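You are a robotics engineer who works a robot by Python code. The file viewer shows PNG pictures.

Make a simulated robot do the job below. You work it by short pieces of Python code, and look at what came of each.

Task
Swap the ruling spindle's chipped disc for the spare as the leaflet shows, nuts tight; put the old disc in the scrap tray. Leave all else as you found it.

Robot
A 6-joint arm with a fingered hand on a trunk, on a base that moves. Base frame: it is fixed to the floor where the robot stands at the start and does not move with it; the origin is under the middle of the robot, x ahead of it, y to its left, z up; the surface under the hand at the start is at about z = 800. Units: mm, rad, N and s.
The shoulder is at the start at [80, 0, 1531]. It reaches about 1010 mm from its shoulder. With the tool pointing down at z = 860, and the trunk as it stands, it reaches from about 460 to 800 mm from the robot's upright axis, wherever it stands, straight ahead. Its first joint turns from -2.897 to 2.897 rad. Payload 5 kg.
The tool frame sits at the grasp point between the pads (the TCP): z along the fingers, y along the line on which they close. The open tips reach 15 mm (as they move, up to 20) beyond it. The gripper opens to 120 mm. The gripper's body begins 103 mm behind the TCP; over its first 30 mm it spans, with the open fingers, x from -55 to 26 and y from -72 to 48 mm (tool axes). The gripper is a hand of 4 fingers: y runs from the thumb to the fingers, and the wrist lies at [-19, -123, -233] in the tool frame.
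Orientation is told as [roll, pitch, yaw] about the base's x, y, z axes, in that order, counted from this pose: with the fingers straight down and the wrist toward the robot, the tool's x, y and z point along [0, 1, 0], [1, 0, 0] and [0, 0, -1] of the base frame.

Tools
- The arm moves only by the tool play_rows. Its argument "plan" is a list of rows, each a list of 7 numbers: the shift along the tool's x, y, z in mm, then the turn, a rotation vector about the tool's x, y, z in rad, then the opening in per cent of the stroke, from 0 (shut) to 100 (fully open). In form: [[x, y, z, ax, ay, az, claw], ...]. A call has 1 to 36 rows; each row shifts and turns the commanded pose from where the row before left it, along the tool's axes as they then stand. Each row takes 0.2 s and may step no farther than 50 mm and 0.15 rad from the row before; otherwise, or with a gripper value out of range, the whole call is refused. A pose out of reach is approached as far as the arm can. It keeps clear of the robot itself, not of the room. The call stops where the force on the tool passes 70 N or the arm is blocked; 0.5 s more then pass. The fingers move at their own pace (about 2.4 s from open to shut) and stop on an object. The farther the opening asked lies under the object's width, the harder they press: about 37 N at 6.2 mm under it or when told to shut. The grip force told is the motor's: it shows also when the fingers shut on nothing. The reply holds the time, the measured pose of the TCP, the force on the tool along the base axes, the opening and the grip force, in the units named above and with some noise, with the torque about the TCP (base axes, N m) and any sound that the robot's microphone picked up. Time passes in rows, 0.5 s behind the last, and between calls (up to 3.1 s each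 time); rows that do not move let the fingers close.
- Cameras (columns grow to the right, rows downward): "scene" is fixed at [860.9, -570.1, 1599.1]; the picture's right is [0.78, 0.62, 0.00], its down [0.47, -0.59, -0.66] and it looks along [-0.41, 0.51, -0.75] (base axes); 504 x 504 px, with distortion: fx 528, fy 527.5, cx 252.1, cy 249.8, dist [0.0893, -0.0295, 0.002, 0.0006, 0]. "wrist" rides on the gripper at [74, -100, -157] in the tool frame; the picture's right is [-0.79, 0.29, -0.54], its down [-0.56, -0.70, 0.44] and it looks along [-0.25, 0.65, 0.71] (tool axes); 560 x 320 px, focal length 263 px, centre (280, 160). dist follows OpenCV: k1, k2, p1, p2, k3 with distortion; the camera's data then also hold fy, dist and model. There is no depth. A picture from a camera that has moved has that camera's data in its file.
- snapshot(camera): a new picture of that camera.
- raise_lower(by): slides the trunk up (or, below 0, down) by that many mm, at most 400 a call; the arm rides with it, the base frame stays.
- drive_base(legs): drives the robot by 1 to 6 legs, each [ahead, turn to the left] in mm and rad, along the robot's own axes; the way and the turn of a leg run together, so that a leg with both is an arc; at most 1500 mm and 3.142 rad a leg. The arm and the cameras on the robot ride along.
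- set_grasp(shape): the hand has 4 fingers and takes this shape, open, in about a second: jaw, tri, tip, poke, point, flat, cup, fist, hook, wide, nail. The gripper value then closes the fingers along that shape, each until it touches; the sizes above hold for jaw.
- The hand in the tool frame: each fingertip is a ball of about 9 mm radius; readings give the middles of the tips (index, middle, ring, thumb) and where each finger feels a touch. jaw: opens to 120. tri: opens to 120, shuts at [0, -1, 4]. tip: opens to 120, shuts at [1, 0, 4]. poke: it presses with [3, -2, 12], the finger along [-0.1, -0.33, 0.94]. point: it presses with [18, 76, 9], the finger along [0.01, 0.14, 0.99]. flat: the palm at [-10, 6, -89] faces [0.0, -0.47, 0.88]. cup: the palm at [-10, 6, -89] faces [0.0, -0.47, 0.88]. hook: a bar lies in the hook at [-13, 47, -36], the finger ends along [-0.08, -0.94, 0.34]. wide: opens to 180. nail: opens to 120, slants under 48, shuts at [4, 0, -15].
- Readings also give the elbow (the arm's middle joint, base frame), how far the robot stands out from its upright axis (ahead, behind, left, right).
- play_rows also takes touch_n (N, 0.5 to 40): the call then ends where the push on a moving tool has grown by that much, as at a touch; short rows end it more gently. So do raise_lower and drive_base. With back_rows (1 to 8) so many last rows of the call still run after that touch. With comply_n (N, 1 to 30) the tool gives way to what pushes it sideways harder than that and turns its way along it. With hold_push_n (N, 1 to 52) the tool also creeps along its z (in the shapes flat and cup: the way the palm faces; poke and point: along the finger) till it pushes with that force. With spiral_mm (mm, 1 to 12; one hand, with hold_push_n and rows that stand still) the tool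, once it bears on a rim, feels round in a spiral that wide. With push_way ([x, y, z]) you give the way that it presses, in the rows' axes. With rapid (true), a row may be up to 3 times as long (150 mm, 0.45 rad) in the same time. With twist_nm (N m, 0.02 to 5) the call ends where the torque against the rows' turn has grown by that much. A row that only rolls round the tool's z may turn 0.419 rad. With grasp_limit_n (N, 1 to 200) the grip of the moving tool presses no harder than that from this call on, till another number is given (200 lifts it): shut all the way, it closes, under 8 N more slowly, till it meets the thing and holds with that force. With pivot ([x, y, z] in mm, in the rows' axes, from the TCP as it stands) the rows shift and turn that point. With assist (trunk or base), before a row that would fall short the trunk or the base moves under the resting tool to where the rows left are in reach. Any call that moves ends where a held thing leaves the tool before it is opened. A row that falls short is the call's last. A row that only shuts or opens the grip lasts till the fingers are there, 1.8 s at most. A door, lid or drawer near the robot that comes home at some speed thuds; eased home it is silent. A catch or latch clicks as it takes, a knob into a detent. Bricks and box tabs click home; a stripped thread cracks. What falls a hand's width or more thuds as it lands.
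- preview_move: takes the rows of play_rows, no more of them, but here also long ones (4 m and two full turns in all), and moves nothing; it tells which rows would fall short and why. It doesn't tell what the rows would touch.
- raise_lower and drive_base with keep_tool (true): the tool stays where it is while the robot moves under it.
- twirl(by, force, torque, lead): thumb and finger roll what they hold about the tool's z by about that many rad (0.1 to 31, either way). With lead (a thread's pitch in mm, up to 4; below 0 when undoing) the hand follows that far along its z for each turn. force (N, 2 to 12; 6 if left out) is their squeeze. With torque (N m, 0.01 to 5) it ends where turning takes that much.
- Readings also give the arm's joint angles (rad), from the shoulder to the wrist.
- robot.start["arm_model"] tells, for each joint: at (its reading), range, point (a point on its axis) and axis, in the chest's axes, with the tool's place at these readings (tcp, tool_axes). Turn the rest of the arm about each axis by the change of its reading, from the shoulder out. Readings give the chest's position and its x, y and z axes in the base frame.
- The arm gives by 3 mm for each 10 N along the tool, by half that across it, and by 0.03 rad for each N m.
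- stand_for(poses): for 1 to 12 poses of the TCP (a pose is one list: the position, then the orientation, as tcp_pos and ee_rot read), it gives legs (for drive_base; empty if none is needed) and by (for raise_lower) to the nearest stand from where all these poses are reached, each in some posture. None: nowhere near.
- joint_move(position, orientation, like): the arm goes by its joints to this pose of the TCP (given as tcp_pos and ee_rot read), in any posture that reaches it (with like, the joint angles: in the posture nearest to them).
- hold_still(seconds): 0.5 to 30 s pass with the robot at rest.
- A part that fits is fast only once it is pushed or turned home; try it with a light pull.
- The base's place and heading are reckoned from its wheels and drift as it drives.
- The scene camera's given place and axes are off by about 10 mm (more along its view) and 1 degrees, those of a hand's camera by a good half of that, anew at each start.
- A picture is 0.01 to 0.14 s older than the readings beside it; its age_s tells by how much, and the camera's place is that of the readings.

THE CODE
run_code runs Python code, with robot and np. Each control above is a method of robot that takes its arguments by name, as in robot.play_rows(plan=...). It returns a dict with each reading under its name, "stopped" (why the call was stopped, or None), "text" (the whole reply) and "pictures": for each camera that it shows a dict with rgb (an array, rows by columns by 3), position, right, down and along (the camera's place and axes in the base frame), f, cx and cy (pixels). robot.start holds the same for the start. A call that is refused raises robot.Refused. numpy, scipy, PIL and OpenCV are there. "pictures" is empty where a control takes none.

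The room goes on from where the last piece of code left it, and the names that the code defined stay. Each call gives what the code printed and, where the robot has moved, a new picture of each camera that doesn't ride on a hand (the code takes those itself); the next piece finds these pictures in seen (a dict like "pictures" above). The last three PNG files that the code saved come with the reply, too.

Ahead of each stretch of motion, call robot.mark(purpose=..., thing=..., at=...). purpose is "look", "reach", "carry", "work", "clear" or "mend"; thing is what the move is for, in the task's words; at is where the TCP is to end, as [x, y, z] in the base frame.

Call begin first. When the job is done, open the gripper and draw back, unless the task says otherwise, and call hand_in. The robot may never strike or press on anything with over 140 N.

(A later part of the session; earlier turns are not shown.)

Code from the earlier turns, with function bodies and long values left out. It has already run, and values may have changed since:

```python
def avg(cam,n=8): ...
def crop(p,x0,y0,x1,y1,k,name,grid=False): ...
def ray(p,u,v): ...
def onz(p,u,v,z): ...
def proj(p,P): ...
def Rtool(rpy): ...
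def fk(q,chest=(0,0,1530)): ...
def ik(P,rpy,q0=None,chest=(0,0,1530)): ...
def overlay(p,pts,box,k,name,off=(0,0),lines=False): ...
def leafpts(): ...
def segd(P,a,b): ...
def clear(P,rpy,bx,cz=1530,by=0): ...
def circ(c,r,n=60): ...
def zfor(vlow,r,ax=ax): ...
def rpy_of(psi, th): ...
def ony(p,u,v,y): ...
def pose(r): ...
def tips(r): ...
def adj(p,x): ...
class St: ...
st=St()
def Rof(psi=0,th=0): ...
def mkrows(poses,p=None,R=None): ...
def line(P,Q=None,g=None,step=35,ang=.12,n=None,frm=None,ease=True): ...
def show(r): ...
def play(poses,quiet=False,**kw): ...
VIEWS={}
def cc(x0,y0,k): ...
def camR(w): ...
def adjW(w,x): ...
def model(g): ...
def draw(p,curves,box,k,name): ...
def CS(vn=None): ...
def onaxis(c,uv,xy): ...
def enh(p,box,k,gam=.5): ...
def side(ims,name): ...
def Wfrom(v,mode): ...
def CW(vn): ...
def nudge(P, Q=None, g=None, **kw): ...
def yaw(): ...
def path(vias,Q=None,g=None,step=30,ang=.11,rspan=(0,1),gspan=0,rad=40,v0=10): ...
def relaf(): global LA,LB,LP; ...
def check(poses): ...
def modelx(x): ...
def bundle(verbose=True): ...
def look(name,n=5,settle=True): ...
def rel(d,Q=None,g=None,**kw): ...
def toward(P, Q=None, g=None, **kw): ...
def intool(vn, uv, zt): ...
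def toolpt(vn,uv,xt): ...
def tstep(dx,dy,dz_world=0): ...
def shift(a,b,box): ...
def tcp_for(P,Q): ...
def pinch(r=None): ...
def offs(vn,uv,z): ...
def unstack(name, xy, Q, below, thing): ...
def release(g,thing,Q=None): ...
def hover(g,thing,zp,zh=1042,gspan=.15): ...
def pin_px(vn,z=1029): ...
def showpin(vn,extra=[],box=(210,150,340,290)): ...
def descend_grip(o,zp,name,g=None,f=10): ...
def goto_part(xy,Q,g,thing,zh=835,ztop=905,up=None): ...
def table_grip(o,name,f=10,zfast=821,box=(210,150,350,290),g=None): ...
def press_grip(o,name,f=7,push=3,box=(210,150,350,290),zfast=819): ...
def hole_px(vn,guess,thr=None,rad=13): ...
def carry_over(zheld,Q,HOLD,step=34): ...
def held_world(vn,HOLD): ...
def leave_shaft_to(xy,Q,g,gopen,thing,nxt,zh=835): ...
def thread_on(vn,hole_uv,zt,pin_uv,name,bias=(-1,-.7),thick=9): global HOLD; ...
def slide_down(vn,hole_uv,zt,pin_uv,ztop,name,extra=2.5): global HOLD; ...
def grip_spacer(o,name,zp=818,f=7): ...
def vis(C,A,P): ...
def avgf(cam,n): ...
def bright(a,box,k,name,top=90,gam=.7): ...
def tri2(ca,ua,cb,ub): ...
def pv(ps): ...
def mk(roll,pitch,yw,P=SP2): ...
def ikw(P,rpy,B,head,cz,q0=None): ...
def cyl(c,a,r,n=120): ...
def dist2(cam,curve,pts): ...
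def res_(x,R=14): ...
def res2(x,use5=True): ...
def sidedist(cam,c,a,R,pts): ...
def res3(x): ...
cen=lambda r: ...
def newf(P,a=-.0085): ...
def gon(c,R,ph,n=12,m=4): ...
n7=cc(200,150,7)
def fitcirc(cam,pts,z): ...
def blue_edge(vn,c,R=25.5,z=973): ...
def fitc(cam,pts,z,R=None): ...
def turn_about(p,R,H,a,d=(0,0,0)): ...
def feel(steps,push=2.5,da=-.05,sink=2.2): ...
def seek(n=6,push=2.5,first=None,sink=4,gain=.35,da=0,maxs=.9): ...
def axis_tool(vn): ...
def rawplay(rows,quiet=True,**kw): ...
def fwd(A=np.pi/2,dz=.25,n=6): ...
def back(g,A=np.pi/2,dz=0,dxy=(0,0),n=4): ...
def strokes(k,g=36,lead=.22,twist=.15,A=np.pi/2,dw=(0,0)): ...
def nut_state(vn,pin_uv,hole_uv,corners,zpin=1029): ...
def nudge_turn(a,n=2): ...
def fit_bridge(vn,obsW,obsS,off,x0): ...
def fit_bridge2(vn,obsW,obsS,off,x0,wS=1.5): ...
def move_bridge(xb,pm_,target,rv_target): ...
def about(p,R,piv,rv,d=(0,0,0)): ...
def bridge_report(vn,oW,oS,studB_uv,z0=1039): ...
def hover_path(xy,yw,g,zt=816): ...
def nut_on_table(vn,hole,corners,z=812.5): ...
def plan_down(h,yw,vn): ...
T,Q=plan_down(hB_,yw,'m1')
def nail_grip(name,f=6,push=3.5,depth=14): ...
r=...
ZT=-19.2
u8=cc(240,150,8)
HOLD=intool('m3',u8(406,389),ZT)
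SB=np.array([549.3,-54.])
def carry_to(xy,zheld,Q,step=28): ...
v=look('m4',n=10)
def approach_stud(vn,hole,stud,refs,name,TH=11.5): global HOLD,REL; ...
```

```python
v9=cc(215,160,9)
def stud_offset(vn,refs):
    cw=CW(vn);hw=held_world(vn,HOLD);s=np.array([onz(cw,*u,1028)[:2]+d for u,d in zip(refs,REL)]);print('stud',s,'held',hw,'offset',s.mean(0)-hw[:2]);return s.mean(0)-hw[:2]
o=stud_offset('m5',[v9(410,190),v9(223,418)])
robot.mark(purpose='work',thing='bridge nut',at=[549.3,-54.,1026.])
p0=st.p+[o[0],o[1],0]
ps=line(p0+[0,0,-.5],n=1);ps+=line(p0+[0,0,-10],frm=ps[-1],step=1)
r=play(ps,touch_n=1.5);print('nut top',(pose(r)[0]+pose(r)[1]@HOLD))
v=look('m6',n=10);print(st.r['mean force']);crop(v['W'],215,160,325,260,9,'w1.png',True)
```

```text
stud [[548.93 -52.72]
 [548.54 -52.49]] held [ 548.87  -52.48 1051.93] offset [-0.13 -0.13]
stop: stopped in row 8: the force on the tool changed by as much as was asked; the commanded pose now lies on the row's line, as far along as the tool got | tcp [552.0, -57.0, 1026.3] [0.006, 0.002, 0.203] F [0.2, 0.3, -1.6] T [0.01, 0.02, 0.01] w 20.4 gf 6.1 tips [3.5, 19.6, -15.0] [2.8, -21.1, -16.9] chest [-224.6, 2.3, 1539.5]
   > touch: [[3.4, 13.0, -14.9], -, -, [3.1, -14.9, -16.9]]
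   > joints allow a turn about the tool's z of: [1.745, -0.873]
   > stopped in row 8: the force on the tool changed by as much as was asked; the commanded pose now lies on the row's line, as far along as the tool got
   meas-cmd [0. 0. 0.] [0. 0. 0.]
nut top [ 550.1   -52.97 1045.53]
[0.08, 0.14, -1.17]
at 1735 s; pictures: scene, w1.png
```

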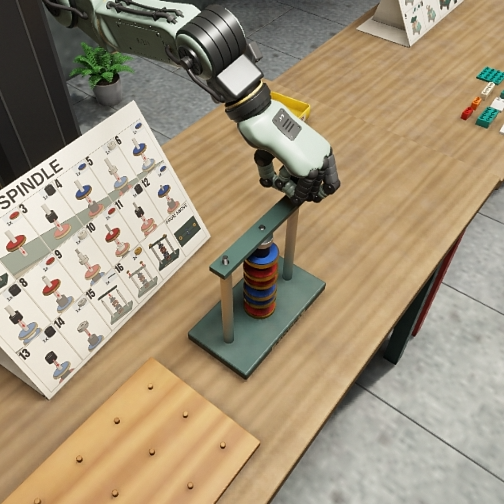

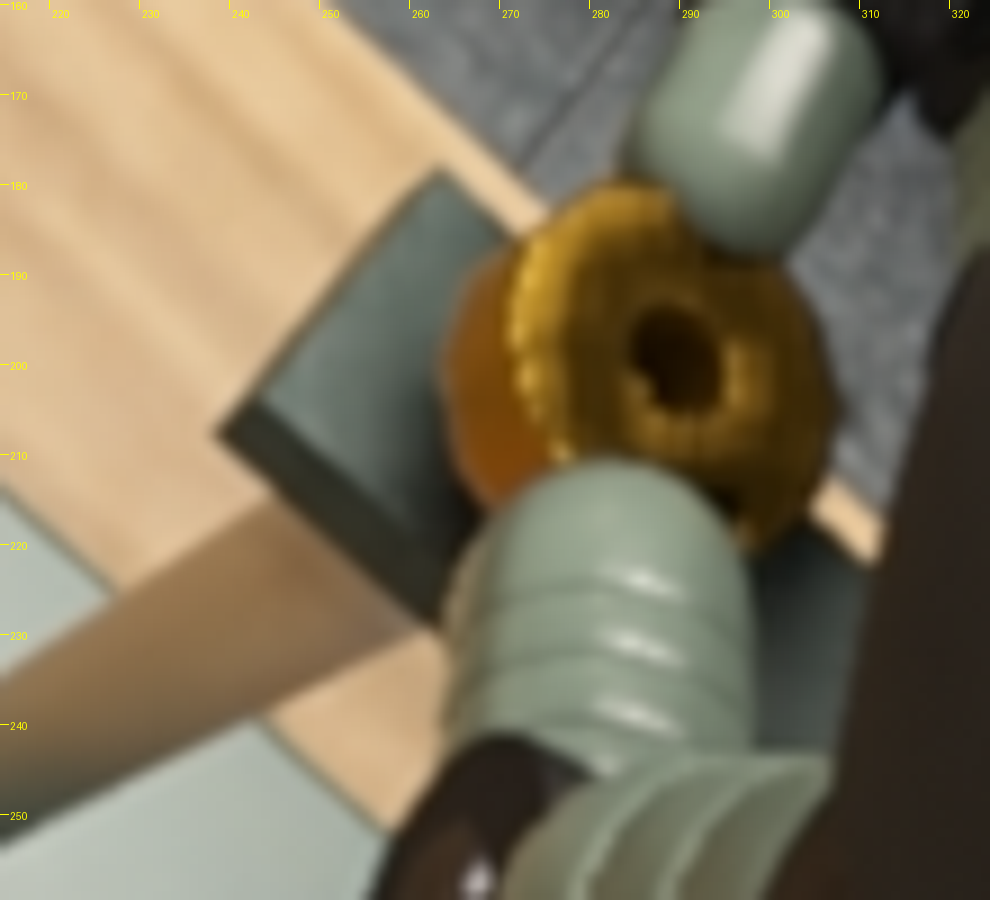

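```python
def first_turn(y_end=-.8):
    HT=np.array([3.4,-.8,HOLD[2]]);z0=st.p[2];p,R=st.p.copy(),st.R.copy();A=yaw()-y_end;n=int(np.ceil(A/.12))
    ps=[(p,R,0)]*2+[(*turn_about(p,R,HT,-a),0) for a in np.linspace(A/n,A,n)];ps+=[ps[-1]]*2
    r=play(ps,hold_push_n=2.5);print('dz',st.p[2]-z0)
    st.p=np.r_[ps[-1][0][:2],st.p[2]];st.R=ps[-1][1];print('nut top',(pose(r)[0]+pose(r)[1]@HOLD));return r
r=first_turn()
v=look('m7',n=8,settle=False);crop(v['W'],235,155,335,255,9,'w1.png',True)
def to_tip(zt):
    play([(st.p+[0,0,.5],st.R,28),(st.p+[0,0,.5],st.R,28)],quiet=True)
    d=st.R@np.array([3.2,-.5,0]);d[2]=zt-st.p[2];play(line(st.p+d,step=6),quiet=True)
    r=robot.set_grasp(shape='tip');st.r=r;st.g=100
if not r['stopped'] and np.hypot(*r['mean force'][:2])<6:
    to_tip(1046.5)
    play(line(st.p,Rof(-.8+np.pi/2,0),31,ang=.14),quiet=True)
    v=look('m8',n=8);show(st.r);crop(v['W'],225,160,325,260,9,'w2.png',True);crop(v['S'],255,140,335,240,8,'s1.png',True)
```

```text
stop: None | tcp [547.6, -56.6, 1025.5] [0.006, -0.004, -0.804] F [1.9, 2.0, 1.5] T [0.01, 0.03, 0.01] w 20.7 gf 6.0 tips [3.5, 19.6, -15.0] [2.8, -21.1, -16.9] chest [-225.0, 2.7, 1539.5]
   > mean force: [1.91, 1.35, 2.08]
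   > touch: [[3.6, 14.2, -14.5], -, -, [3.3, -15.0, -17.1]]
   > joints allow a turn about the tool's z of: [0.873, -1.92]
   meas-cmd [0. 0. 0.] [0. 0. 0.]
dz -0.7999999999999545
nut top [ 549.91  -52.76 1044.72]
stop: None | tcp [549.5, -53.5, 1046.8] [-0.005, -0.002, 0.767] F [0.7, 0.6, 0.1] T [0.02, -0.02, 0.0] w 36.7 gf 0.1 tips [-0.2, 27.5, 4.9] [-0.2, -28.5, 3.8] chest [-224.6, 2.1, 1539.5]
   > mean force: [0.1, 0.23, -0.17]
at 1746 s; pictures: scene, w1.png, w2.png, s1.png
```

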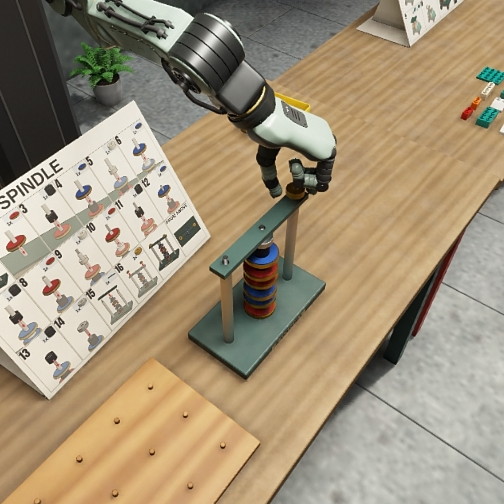

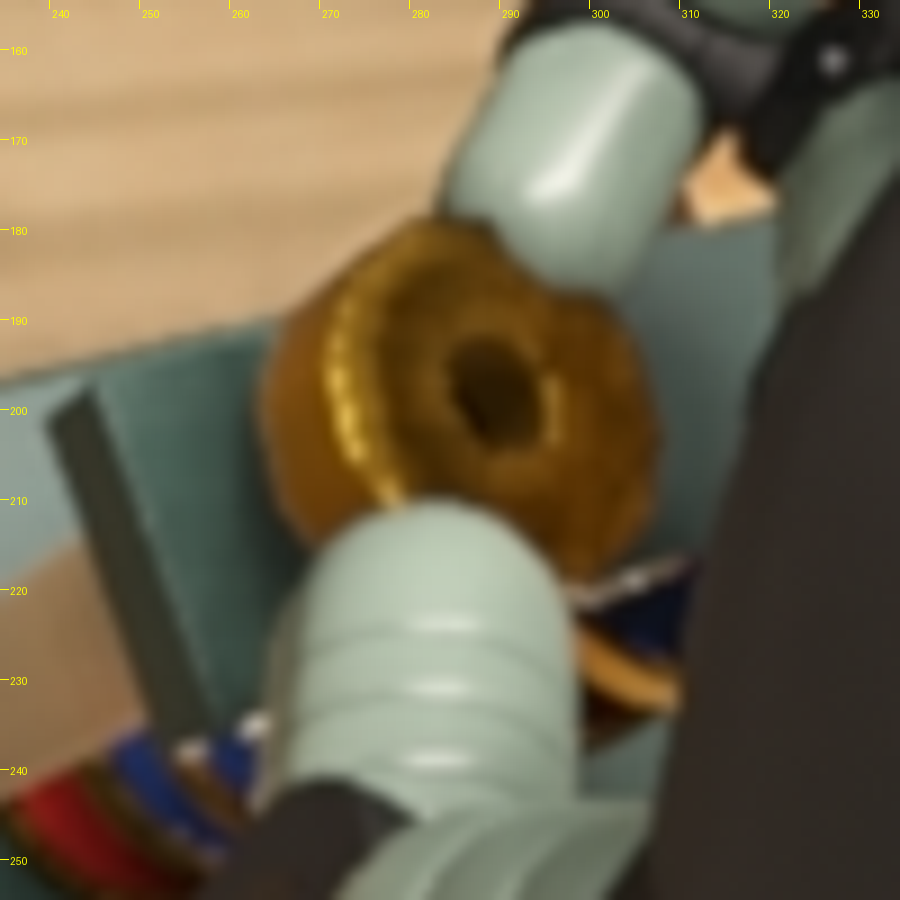

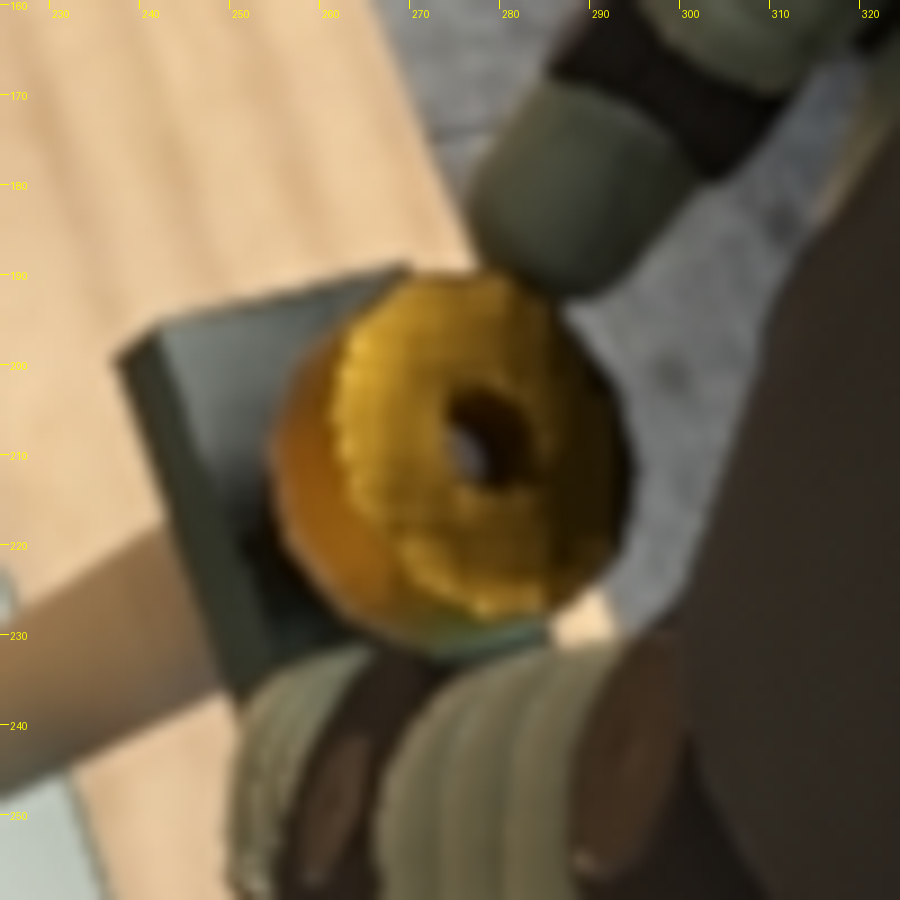

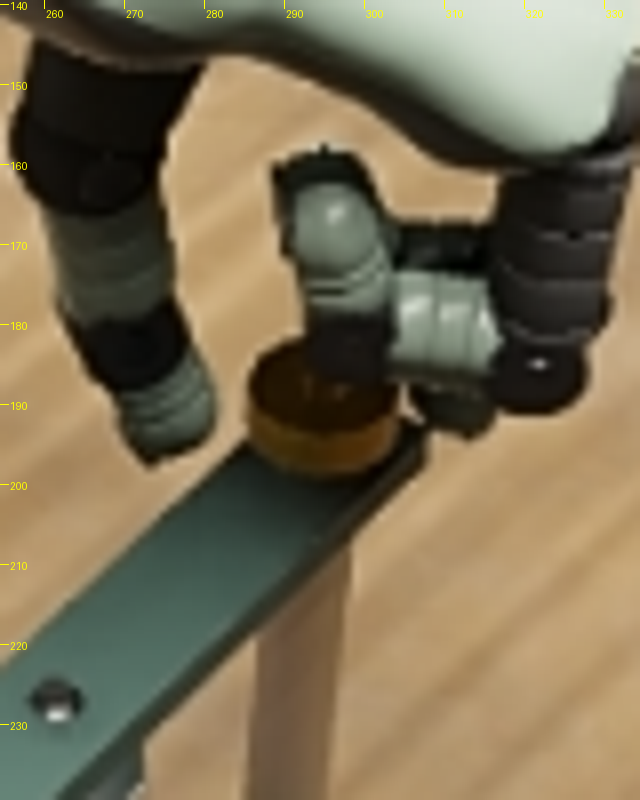

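```python
import inspect
print(st.p, yaw())
```

```text
[ 550.71  -54.18 1046.5 ] 0.767
at 1746 s; pictures: none, as the robot has not moved
```

```python
print(st.r['text'])
v=look('m9',n=8,settle=False);crop(v['W'],225,160,335,260,9,'w0.png',True)
```

```text
t: 1745.5
tcp_pos: [549.5, -53.5, 1046.8]
ee_rot: [-0.005, -0.002, 0.767]
contact_force: [0.7, 0.6, 0.1]
mean force: [0.1, 0.23, -0.17]
torque: [0.02, -0.02, 0.0]
gripper_width: 36.7
gripper_force: 0.1
shape: tip
fingertips: [[-0.2, 27.5, 4.9], [-11.6, -5.1, -56.1], [-32.4, -8.4, -66.1], [-0.2, -28.5, 3.8]]
joint angles: [0.19, 0.714, 0.0, 1.037, 0.541, -1.393, -1.009]
elbow: [139.0, -69.9, 1257.6]
trunk travel left (down, up): [-818.0, 22.0]
robot x, y, heading: [-226.4, 4.0, -0.054]
stands out: [845.0, 296.0, 338.0, 338.0]
chest position: [-224.6, 2.1, 1539.5]
chest axes: [[0.9987, -0.0516, -0.0003], [0.0516, 0.9987, 0.0002], [0.0003, -0.0002, 1.0]]
at 1746 s; pictures: w0.png
```

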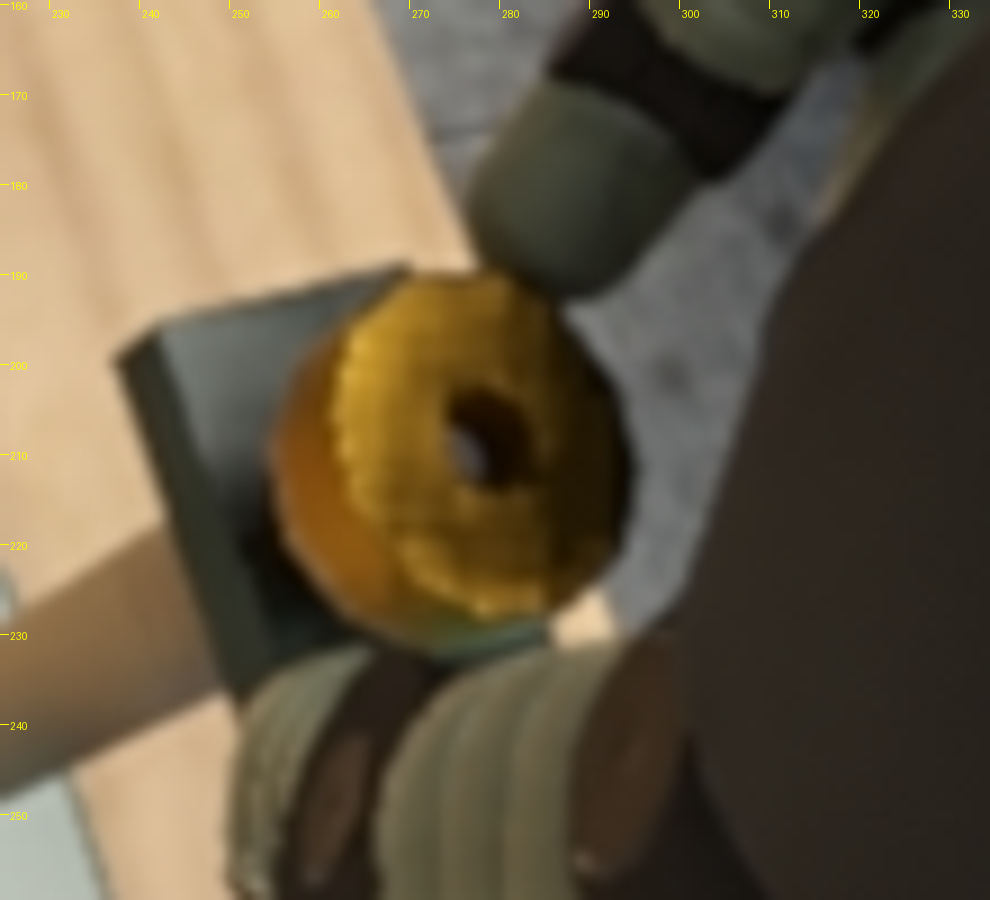

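```python
m9=cc(225,160,9)
for zt in (1,2,3): print(intool('m9',m9(490,438),zt))
robot.mark(purpose='work',thing='bridge nut',at=[549.5,-53.5,1044])
r=rawplay(fwd(dz=.7),grasp_limit_n=10);print(r['t'],r['stopped'],r['tcp_pos'],r['ee_rot'],r['contact_force'],r['torque'],r['gripper_width'],r['gripper_force'],r['touch'] if 'touch' in r else None,r['fingertips'])
v=look('m10',n=6,settle=False);crop(v['W'],225,160,335,260,9,'w0.png',True)
```

```text
[0.96 0.8  1.  ]
[0.53 1.44 2.  ]
[0.1  2.08 3.  ]
1748.2 None [547.8, -54.4, 1045.6] [0.005, -0.008, -0.808] [2.7, 2.6, 0.5] [0.01, 0.0, 0.02] 24.6 9.8 [[1.8, 14.7, 5.0], None, None, [-0.1, -14.0, 3.1]] [[0.9, 20.6, 5.6], [-11.8, -3.5, -69.7], [-32.8, -5.2, -77.2], [0.8, -22.2, 2.9]]
at 1748 s; pictures: scene, w0.png
```

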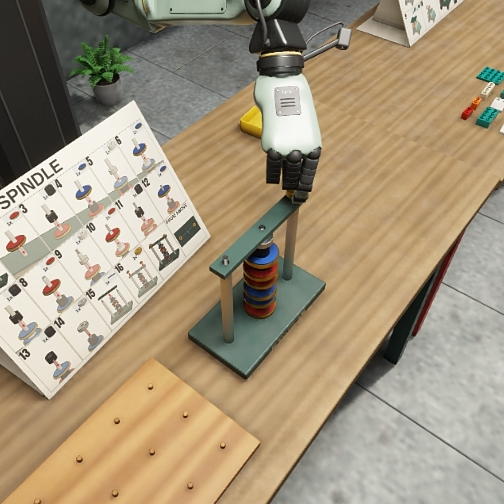

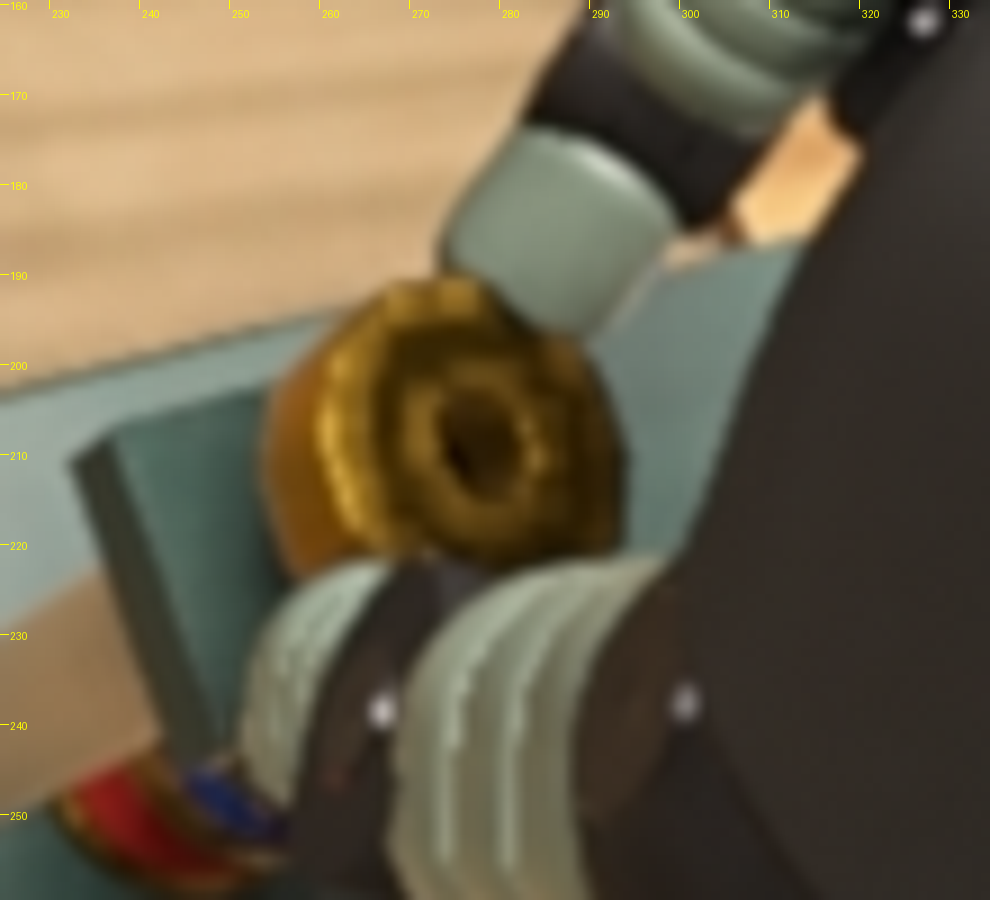

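```python
def ok(r): return not r['stopped'] and abs(r['torque'][2])<.08 and np.linalg.norm(r['contact_force'][:2])<5.5
for i in range(3):
    r=strokes(2,g=31,lead=.22,dw=(.3,.3) if i==0 else (0,0));print('  ',r['touch'])
    if not ok(r): break
v=look('m11',n=6,settle=False);crop(v['W'],225,160,335,260,9,'w0.png',True)
```

```text
1759.0 None [551.0, -53.6, 1045.0] [0.001, -0.005, -0.806] [0.8, 0.0, -0.4] [0.0, 0.04, 0.05] 24.6 9.8 
   [[2.2, 13.5, 4.7], None, None, [-1.5, -15.1, 3.0]]
1770.0 None [550.6, -53.8, 1044.9] [0.004, -0.007, -0.809] [0.7, 1.3, -0.6] [-0.02, -0.04, 0.04] 22.2 9.5 
   [[0.4, 13.3, 4.5], None, None, [0.2, -14.9, 3.4]]
1780.7 None [549.1, -54.3, 1043.6] [-0.002, -0.007, -0.806] [0.1, 2.1, 0.3] [-0.05, -0.01, 0.01] 22.9 9.8 
   [[0.6, 13.7, 5.3], None, None, [0.8, -14.2, 3.2]]
at 1781 s; pictures: scene, w0.png
```

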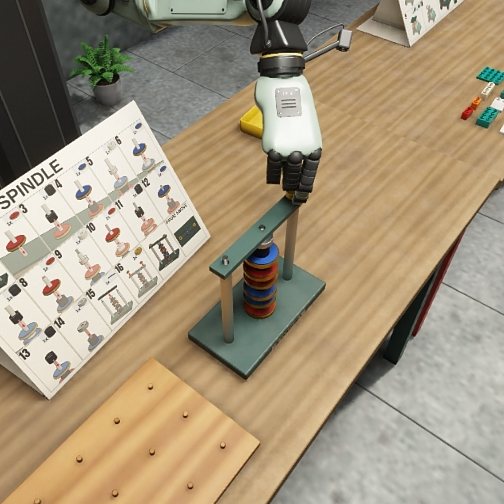

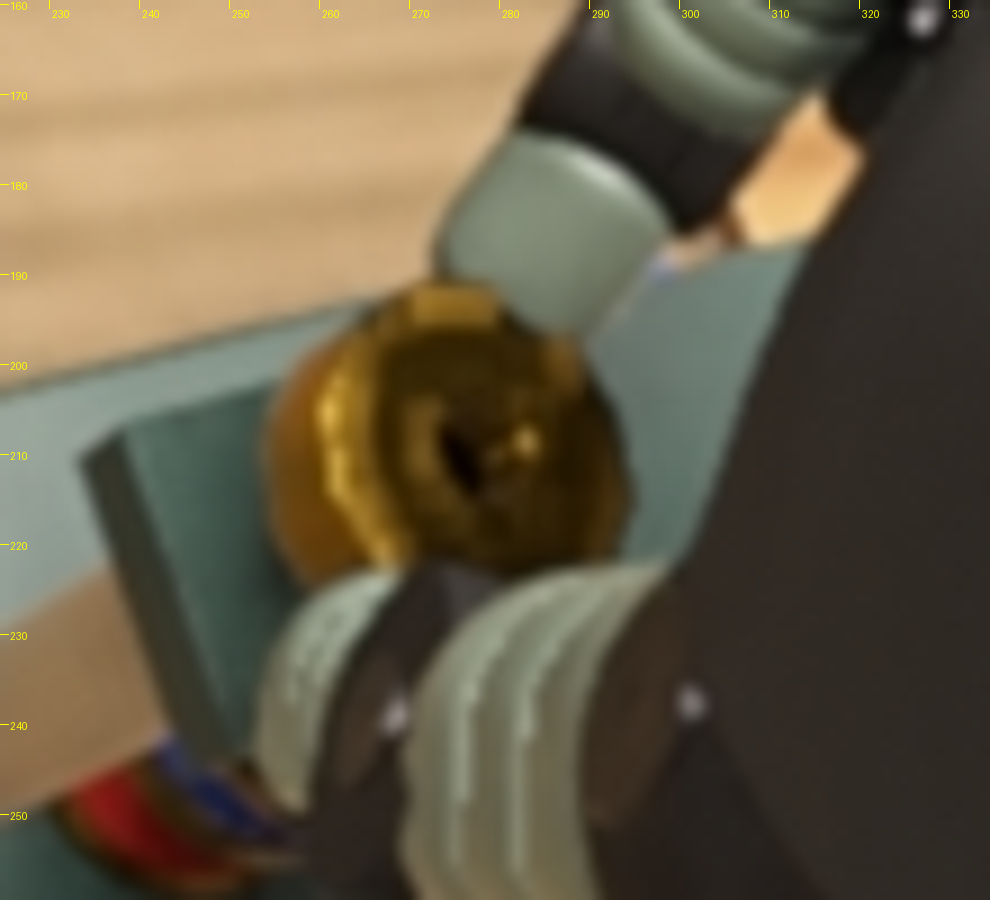

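```python
for i in range(3):
    r=strokes(2,g=31,lead=.2);print('  ',r['touch'])
    if not ok(r): break
print(st.p)
v=look('m12',n=6,settle=False);crop(v['W'],225,160,335,260,9,'w0.png',True)
```

```text
1791.9 None [550.8, -54.0, 1042.5] [-0.002, -0.009, -0.802] [0.5, 0.0, 1.0] [0.02, -0.03, -0.01] 22.4 3.9 
   [[-0.4, 13.6, 5.4], None, None, [2.9, -16.4, 3.9]]
1802.8 None [548.7, -53.9, 1043.0] [0.005, -0.005, -0.804] [1.1, 2.8, 1.0] [0.01, -0.01, 0.04] 25.6 9.7 
   [[0.7, 15.3, 5.4], None, None, [0.7, -14.4, 2.5]]
1813.6 None [548.0, -54.4, 1042.7] [0.004, -0.003, -0.807] [0.1, 1.8, 0.5] [0.04, 0.03, 0.02] 27.0 9.8 
   [[1.5, 13.9, 4.8], None, None, [-0.5, -14.7, 3.1]]
[ 551.01  -53.88 1043.28]
at 1814 s; pictures: scene, w0.png
```

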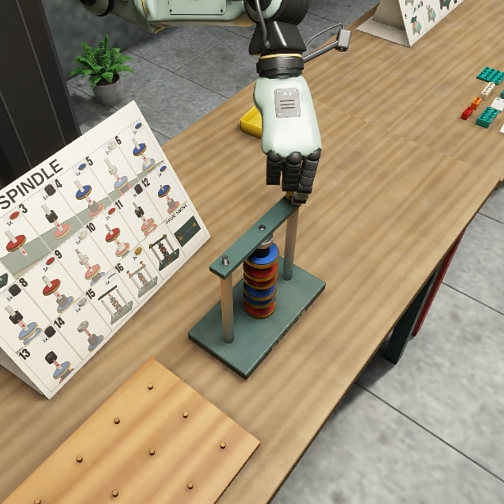

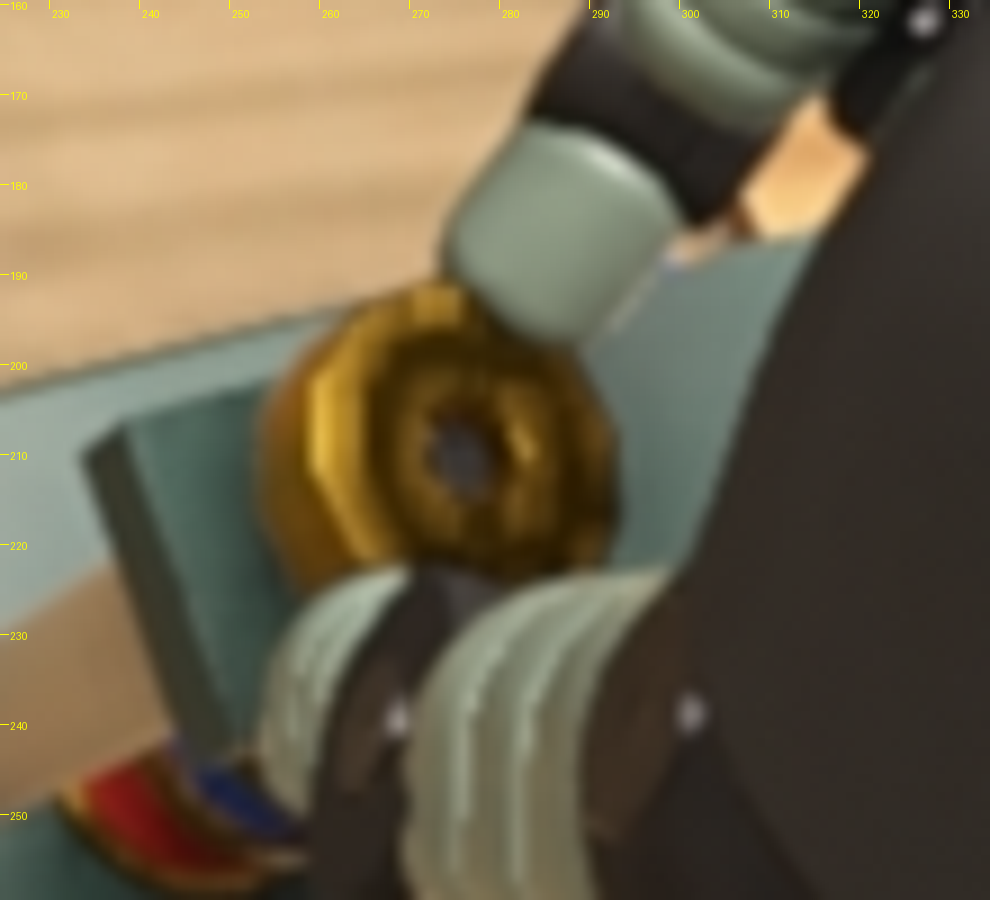

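```python
for i in range(7):
    pb=st.p.copy()
    r=strokes(1,g=31,lead=.1,twist=.09);print('  ',r['touch'],st.p)
    if not ok(r): break
v=look('m13',n=6,settle=False);crop(v['W'],225,160,335,260,9,'w0.png',True)
```

```text
1819.5 None [548.3, -54.6, 1042.5] [-0.003, -0.009, -0.804] [-0.7, 0.9, 0.1] [0.01, 0.02, 0.01] 26.4 4.5 
   [[-0.1, 14.1, 5.1], None, None, [1.3, -14.6, 3.3]] [ 551.01  -53.88 1043.18]
1825.0 None [550.9, -53.3, 1040.6] [0.005, -0.002, -0.809] [0.8, 1.3, -0.1] [-0.01, 0.01, -0.01] 24.4 9.9 
   [[0.8, 14.0, 4.8], None, None, [0.4, -14.3, 3.5]] [ 551.01  -53.88 1043.08]
1830.6 None [549.7, -53.9, 1040.8] [0.004, -0.002, -0.802] [0.5, 0.3, -0.2] [0.04, 0.02, -0.01] 23.5 9.8 
   [[-0.1, 14.7, 4.8], None, None, [2.9, -14.9, 3.4]] [ 551.01  -53.88 1042.98]
1836.4 stopped in row 15: the torque grew by the amount asked; the commanded pose is now the measured one [547.9, -58.0, 1041.5] [0.008, -0.002, -0.489] [-2.6, -4.9, 0.3] [-0.02, 0.01, -0.02] 20.1 9.9 
   [[2.8, 14.1, 5.5], None, None, [2.7, -14.9, 3.1]] [ 547.9  -58.  1041.5]
at 1836 s; pictures: scene, w0.png
```

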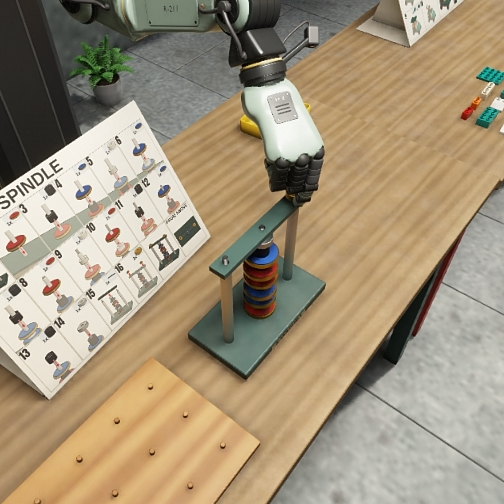

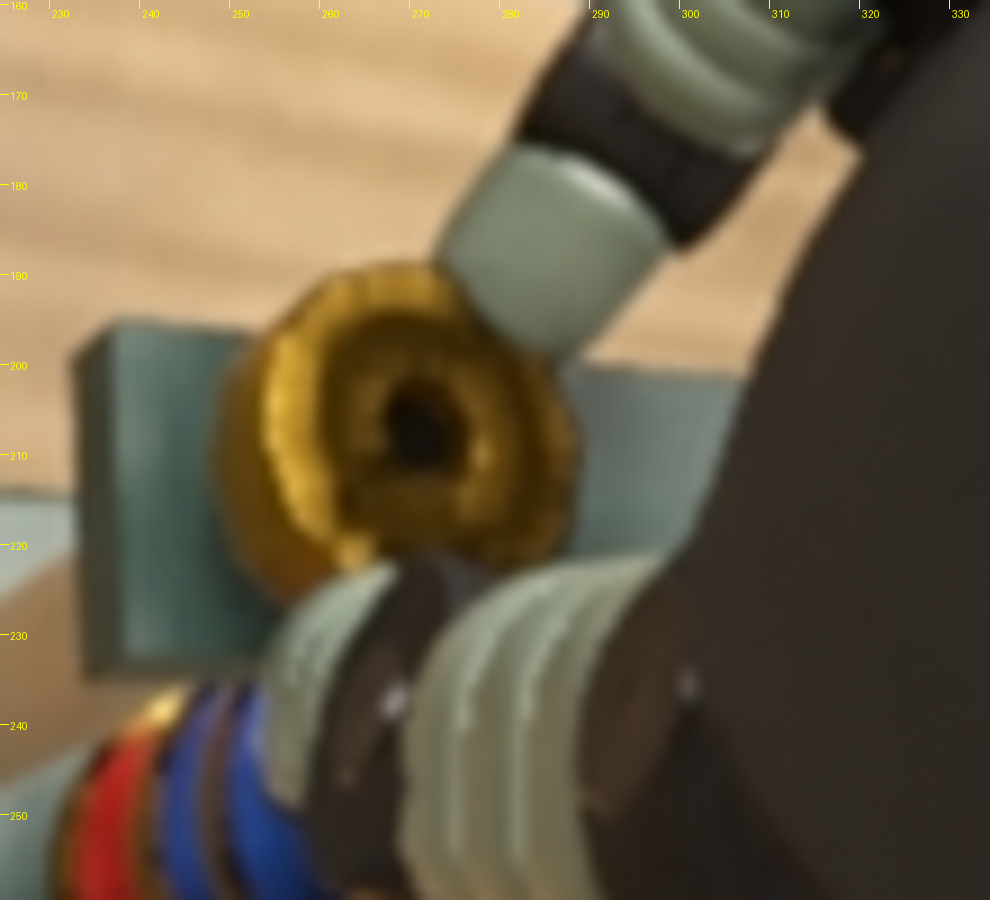

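```python
v=look('m14',n=14,settle=False)
crop(v['W'],240,180,300,235,16,'w0.png',True)
for vn in ('m12','m13','m14'):
    print(vn,pose(VIEWS[vn]['r'])[0],VIEWS[vn]['r']['ee_rot'])
print('m12',onz(CW('m12'),*m9(470,448),1040.6),intool('m12',m9(470,448),2))
print('m13',onz(CW('m13'),*m9(425,422),1039.8),intool('m13',m9(425,422),2))
```

```text
m12 [ 548.   -54.4 1042.7] [0.004, -0.003, -0.807]
m13 [ 547.9  -58.  1041.5] [0.008, -0.002, -0.489]
m14 [ 547.9  -58.  1041.5] [0.008, -0.002, -0.489]
m12 [ 549.12  -52.92 1040.6 ] [ 1.87 -0.37  2.  ]
m13 [ 550.23  -52.01 1039.8 ] [ 6.28 -0.6   2.  ]
at 1836 s; pictures: w0.png
```

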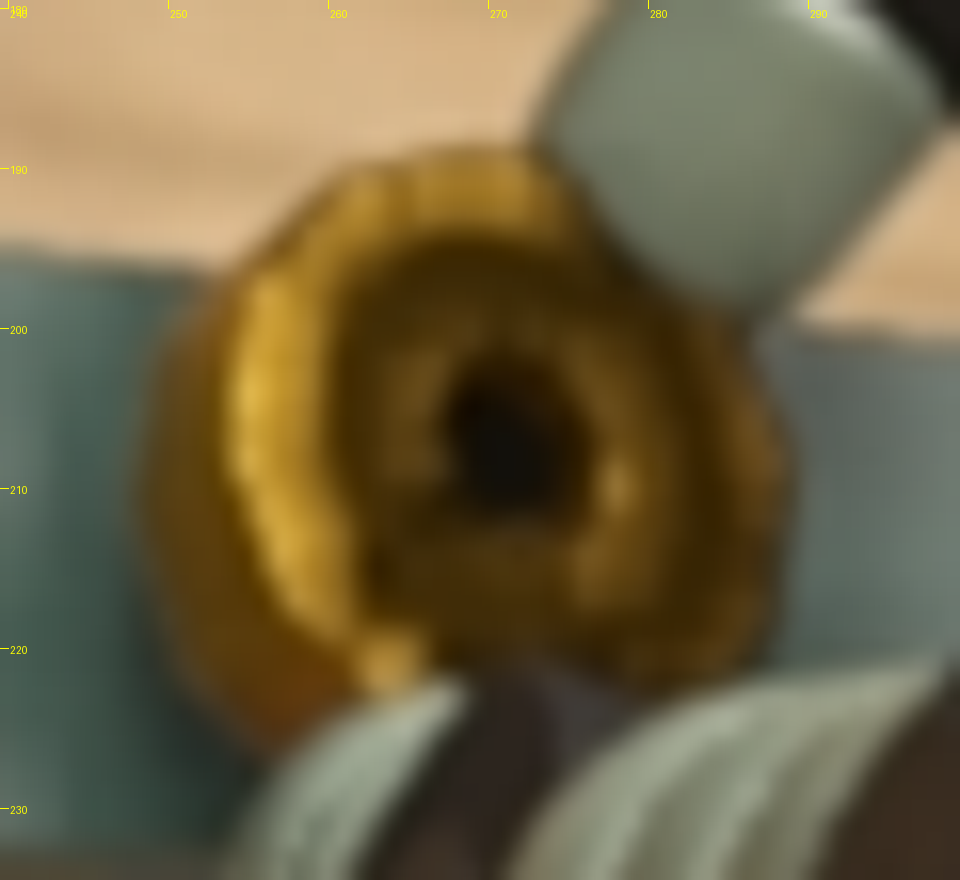

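```python
c16=cc(240,180,16)
cw=CW('m14')
pts=[(345,168),(255,275),(228,470),(300,615),(795,455),(770,610),(500,143)]
C=np.array([onz(cw,*c16(*p),1039.6)[:2] for p in pts]);h=onz(cw,*c16(515,430),1039.6)[:2];d=C-h
print(h,np.linalg.norm(d,axis=1),np.arctan2(d[:,1],d[:,0])%(np.pi/6))
robot.mark(purpose='work',thing='bridge nut',at=[549.5,-53.5,1042])
rows=[[0,0,0,0,0,0,31],[2.4,.1,0,0,0,0,31],[2.3,.1,-.4,0,0,-.12,31]]+[[0,0,0,0,0,-.22,31]]*3
r=rawplay(rows,quiet=False)
v=look('m15',n=14,settle=False);crop(v['W'],245,180,305,240,16,'w0.png',True)
```

```text
[550.32 -52.1 ] [13.95 13.99 14.85 14.7  15.18 14.72 13.89] [0.05 0.07 0.19 0.13 0.52 0.51 0.47]
stop: None | tcp [553.3, -49.8, 1041.5] [0.009, -0.01, 0.298] F [-0.7, -0.3, -0.2] T [0.04, -0.02, 0.0] w 35.6 gf 0.0 tips [0.0, 27.9, 4.8] [0.1, -29.3, 3.9] chest [-225.0, 3.3, 1538.8]
   > joints allow a turn about the tool's z of: [1.92, -0.873]
at 1839 s; pictures: scene, w0.png
```

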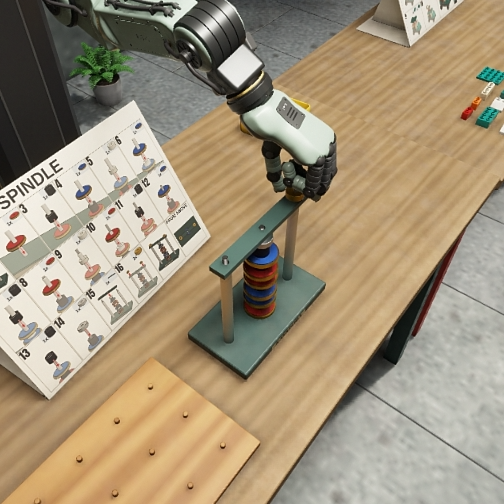

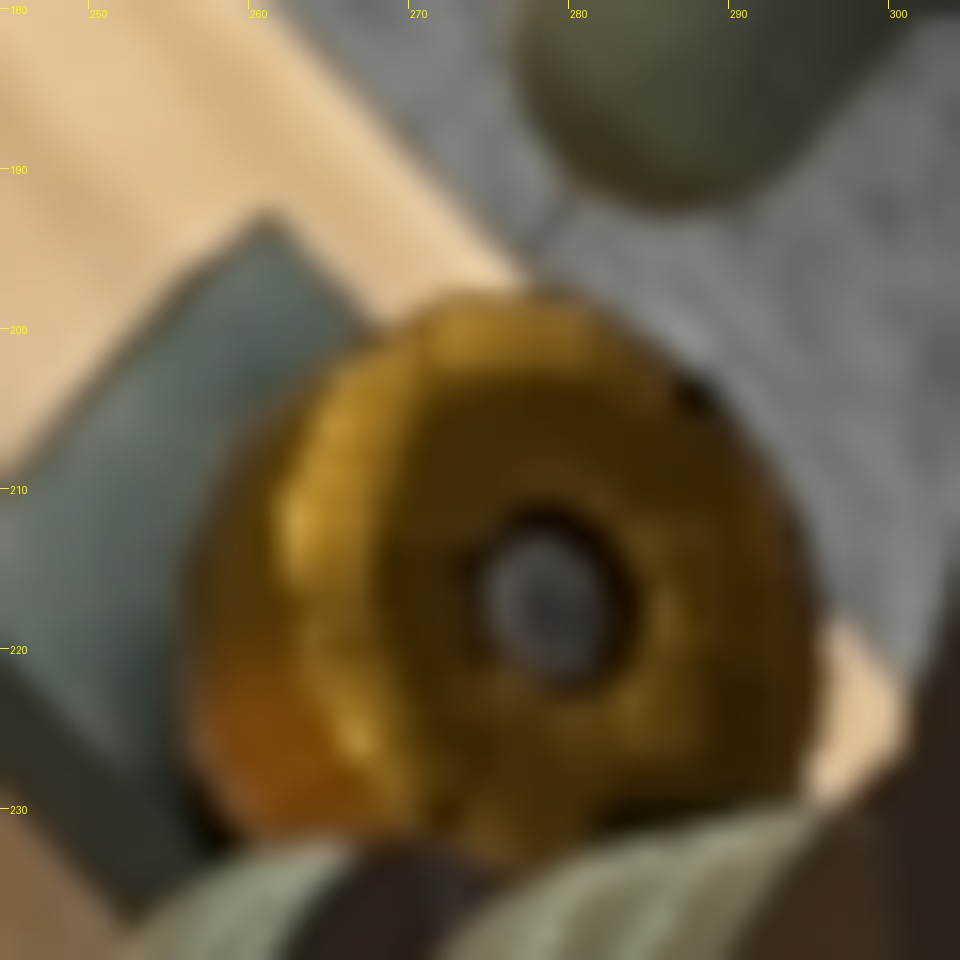

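```python
c16=cc(245,180,16);cw=CW('m15')
h=onz(cw,*c16(558,602),1039.6)
pts=[(445,292),(570,292),(700,375),(795,495),(828,660),(335,372),(275,510),(295,680)]
C=np.array([onz(cw,*c16(*p),1039.6)[:2] for p in pts]);d=C-h[:2]
ang=np.arctan2(d[:,1],d[:,0]);print(h,np.linalg.norm(d,axis=1),ang%(np.pi/6),np.angle(np.exp(12j*ang).mean())/12)
for zt in (1.5,2,2.5): print(intool('m15',c16(558,602),zt))
print(st.p)
# height: compare with bridge end corner and original views
for vn in ('v3','v4'):
    print(vn,pose(VIEWS[vn]['r'])[0],VIEWS[vn]['r']['ee_rot'])
crop(VIEWS['v4']['W'],225,160,335,260,9,'w1.png',True)
```

```text
[ 549.37  -53.15 1039.6 ] [14.82 15.12 14.82 15.19 14.65 14.34 14.45 14.4 ] [0.02 0.08 0.09 0.13 0.13 0.02 0.03 0.03] 0.06543895490101723
[-1.92 -4.96  1.5 ]
[-2.14 -4.66  2.  ]
[-2.37 -4.36  2.5 ]
[ 550.28  -53.95 1041.94]
v3 [ 550.9  -45.8 1060.3] [0.002, 0.0, 0.004]
v4 [ 549.6  -46.3 1038.2] [0.001, 0.0, 0.004]
at 1839 s; pictures: w1.png
```

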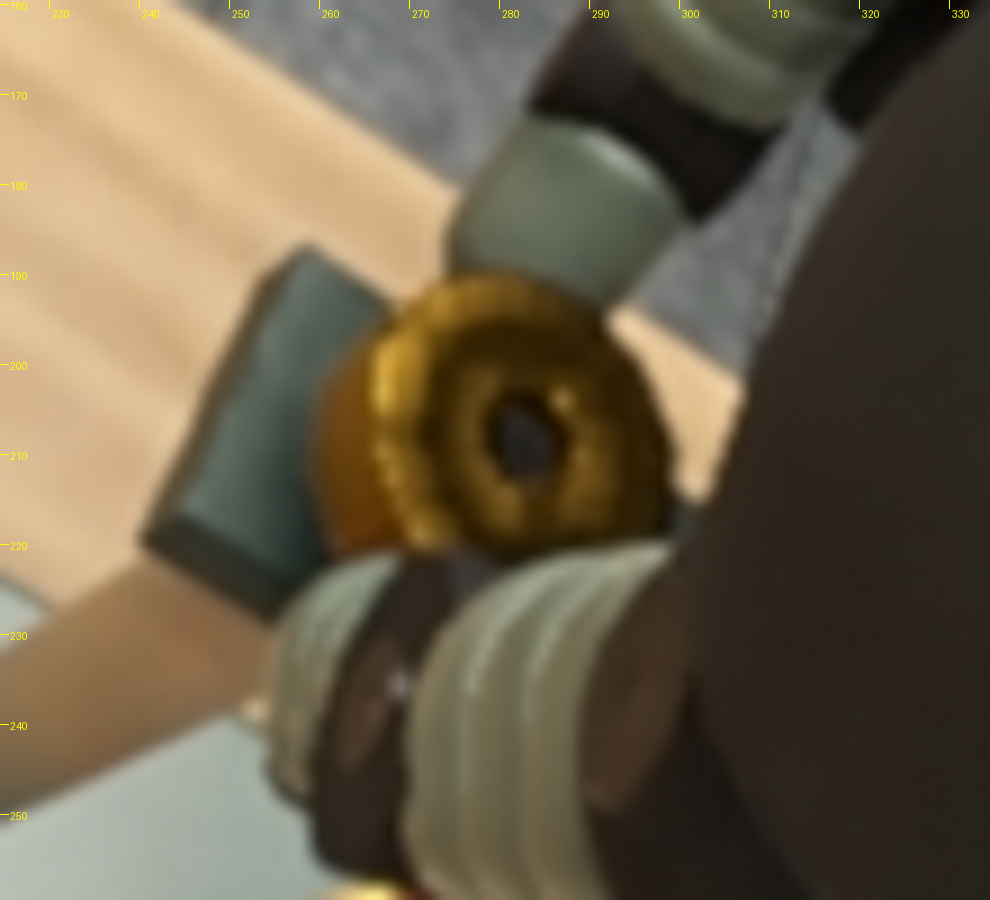

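```python
r=rawplay([[-1.75,-1.9,.1,0,0,-.015,31],[-1.75,-1.9,.1,0,0,-.015,31],[0,0,0,0,0,0,31],[0,0,0,0,0,0,0],[0,0,0,0,0,0,0],[0,0,0,0,0,0,0]],quiet=False,grasp_limit_n=22)
print(r['touch'],r.get('mean force'))
v=look('m16',n=10,settle=False);crop(v['W'],245,180,305,240,16,'w0.png',True)
```

```text
stop: None | tcp [552.1, -52.6, 1042.1] [0.011, -0.012, 0.323] F [0.4, 2.6, -0.1] T [0.04, -0.05, 0.03] w 18.1 gf 22.2 tips [13.0, 16.0, 5.7] [-5.9, -21.2, 2.9] chest [-225.3, 2.6, 1538.0]
   > mean force: [1.1, -0.5, 0.08]
   > touch: [[10.4, 11.4, 5.6], -, -, [-3.6, -15.4, 2.0]]
   > joints allow a turn about the tool's z of: [2.094, -0.873]
[[10.4, 11.4, 5.6], None, None, [-3.6, -15.4, 2.0]] [1.1, -0.5, 0.08]
at 1842 s; pictures: scene, w0.png
```

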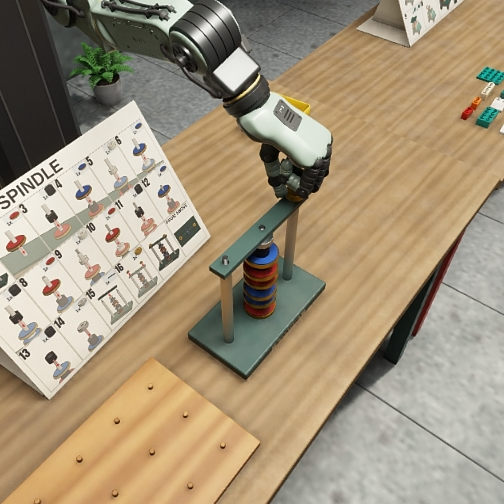

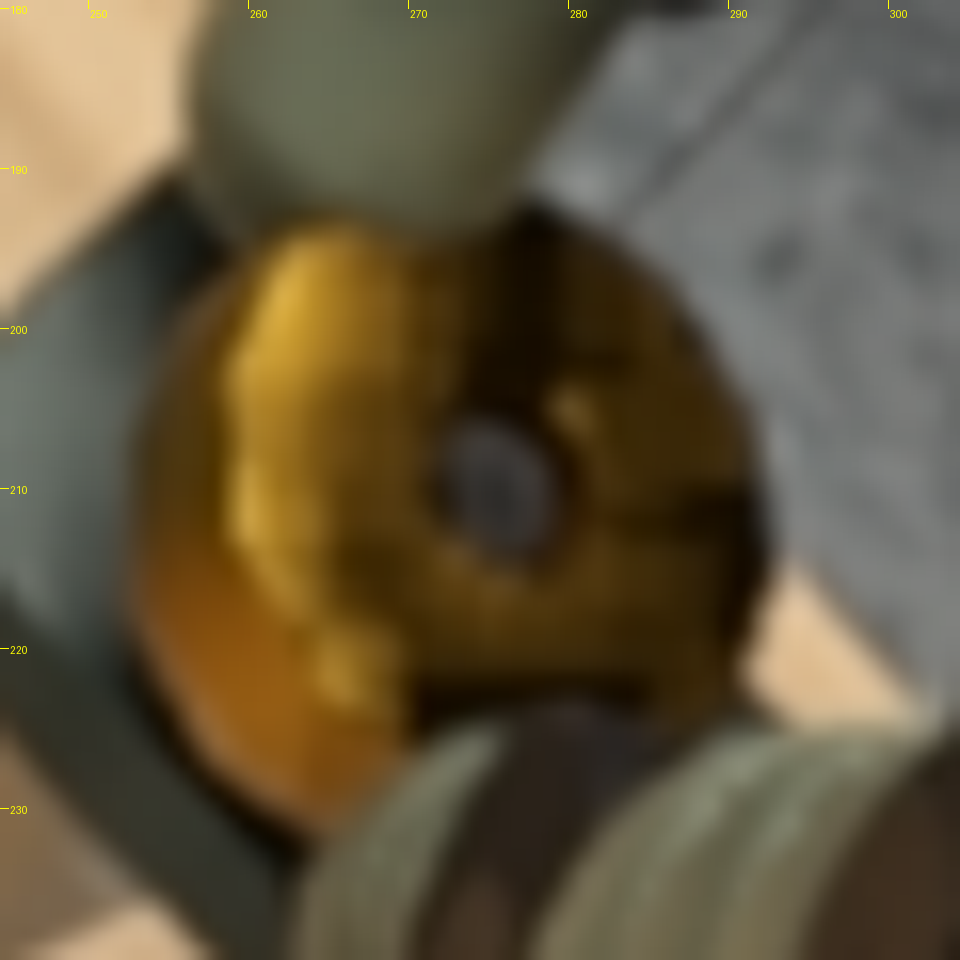

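```python
for i in range(6):
    r=nudge_turn(.15 if i<2 else .1);print('   ',r['fingertips'][0],r['fingertips'][3],r['tcp_pos'])
    if abs(r['torque'][2])>.12 or np.linalg.norm(r['mean force'][:2])>6 or r['touch'][0] is None or r['touch'][3] is None: break
v=look('m17',n=10,settle=False);crop(v['W'],245,180,305,240,16,'w0.png',True)
```

```text
0.183 T [0.04, -0.04, 0.25] F [2.22, 0.43, 0.06] 18.5 21.7 [[2.9, 13.9, 6.3], None, None, [1.3, -15.9, 2.6]] 
    [3.9, 18.2, 6.3] [1.1, -23.1, 2.3] [551.7, -54.1, 1042.7]
at 1843 s; pictures: scene, w0.png
```

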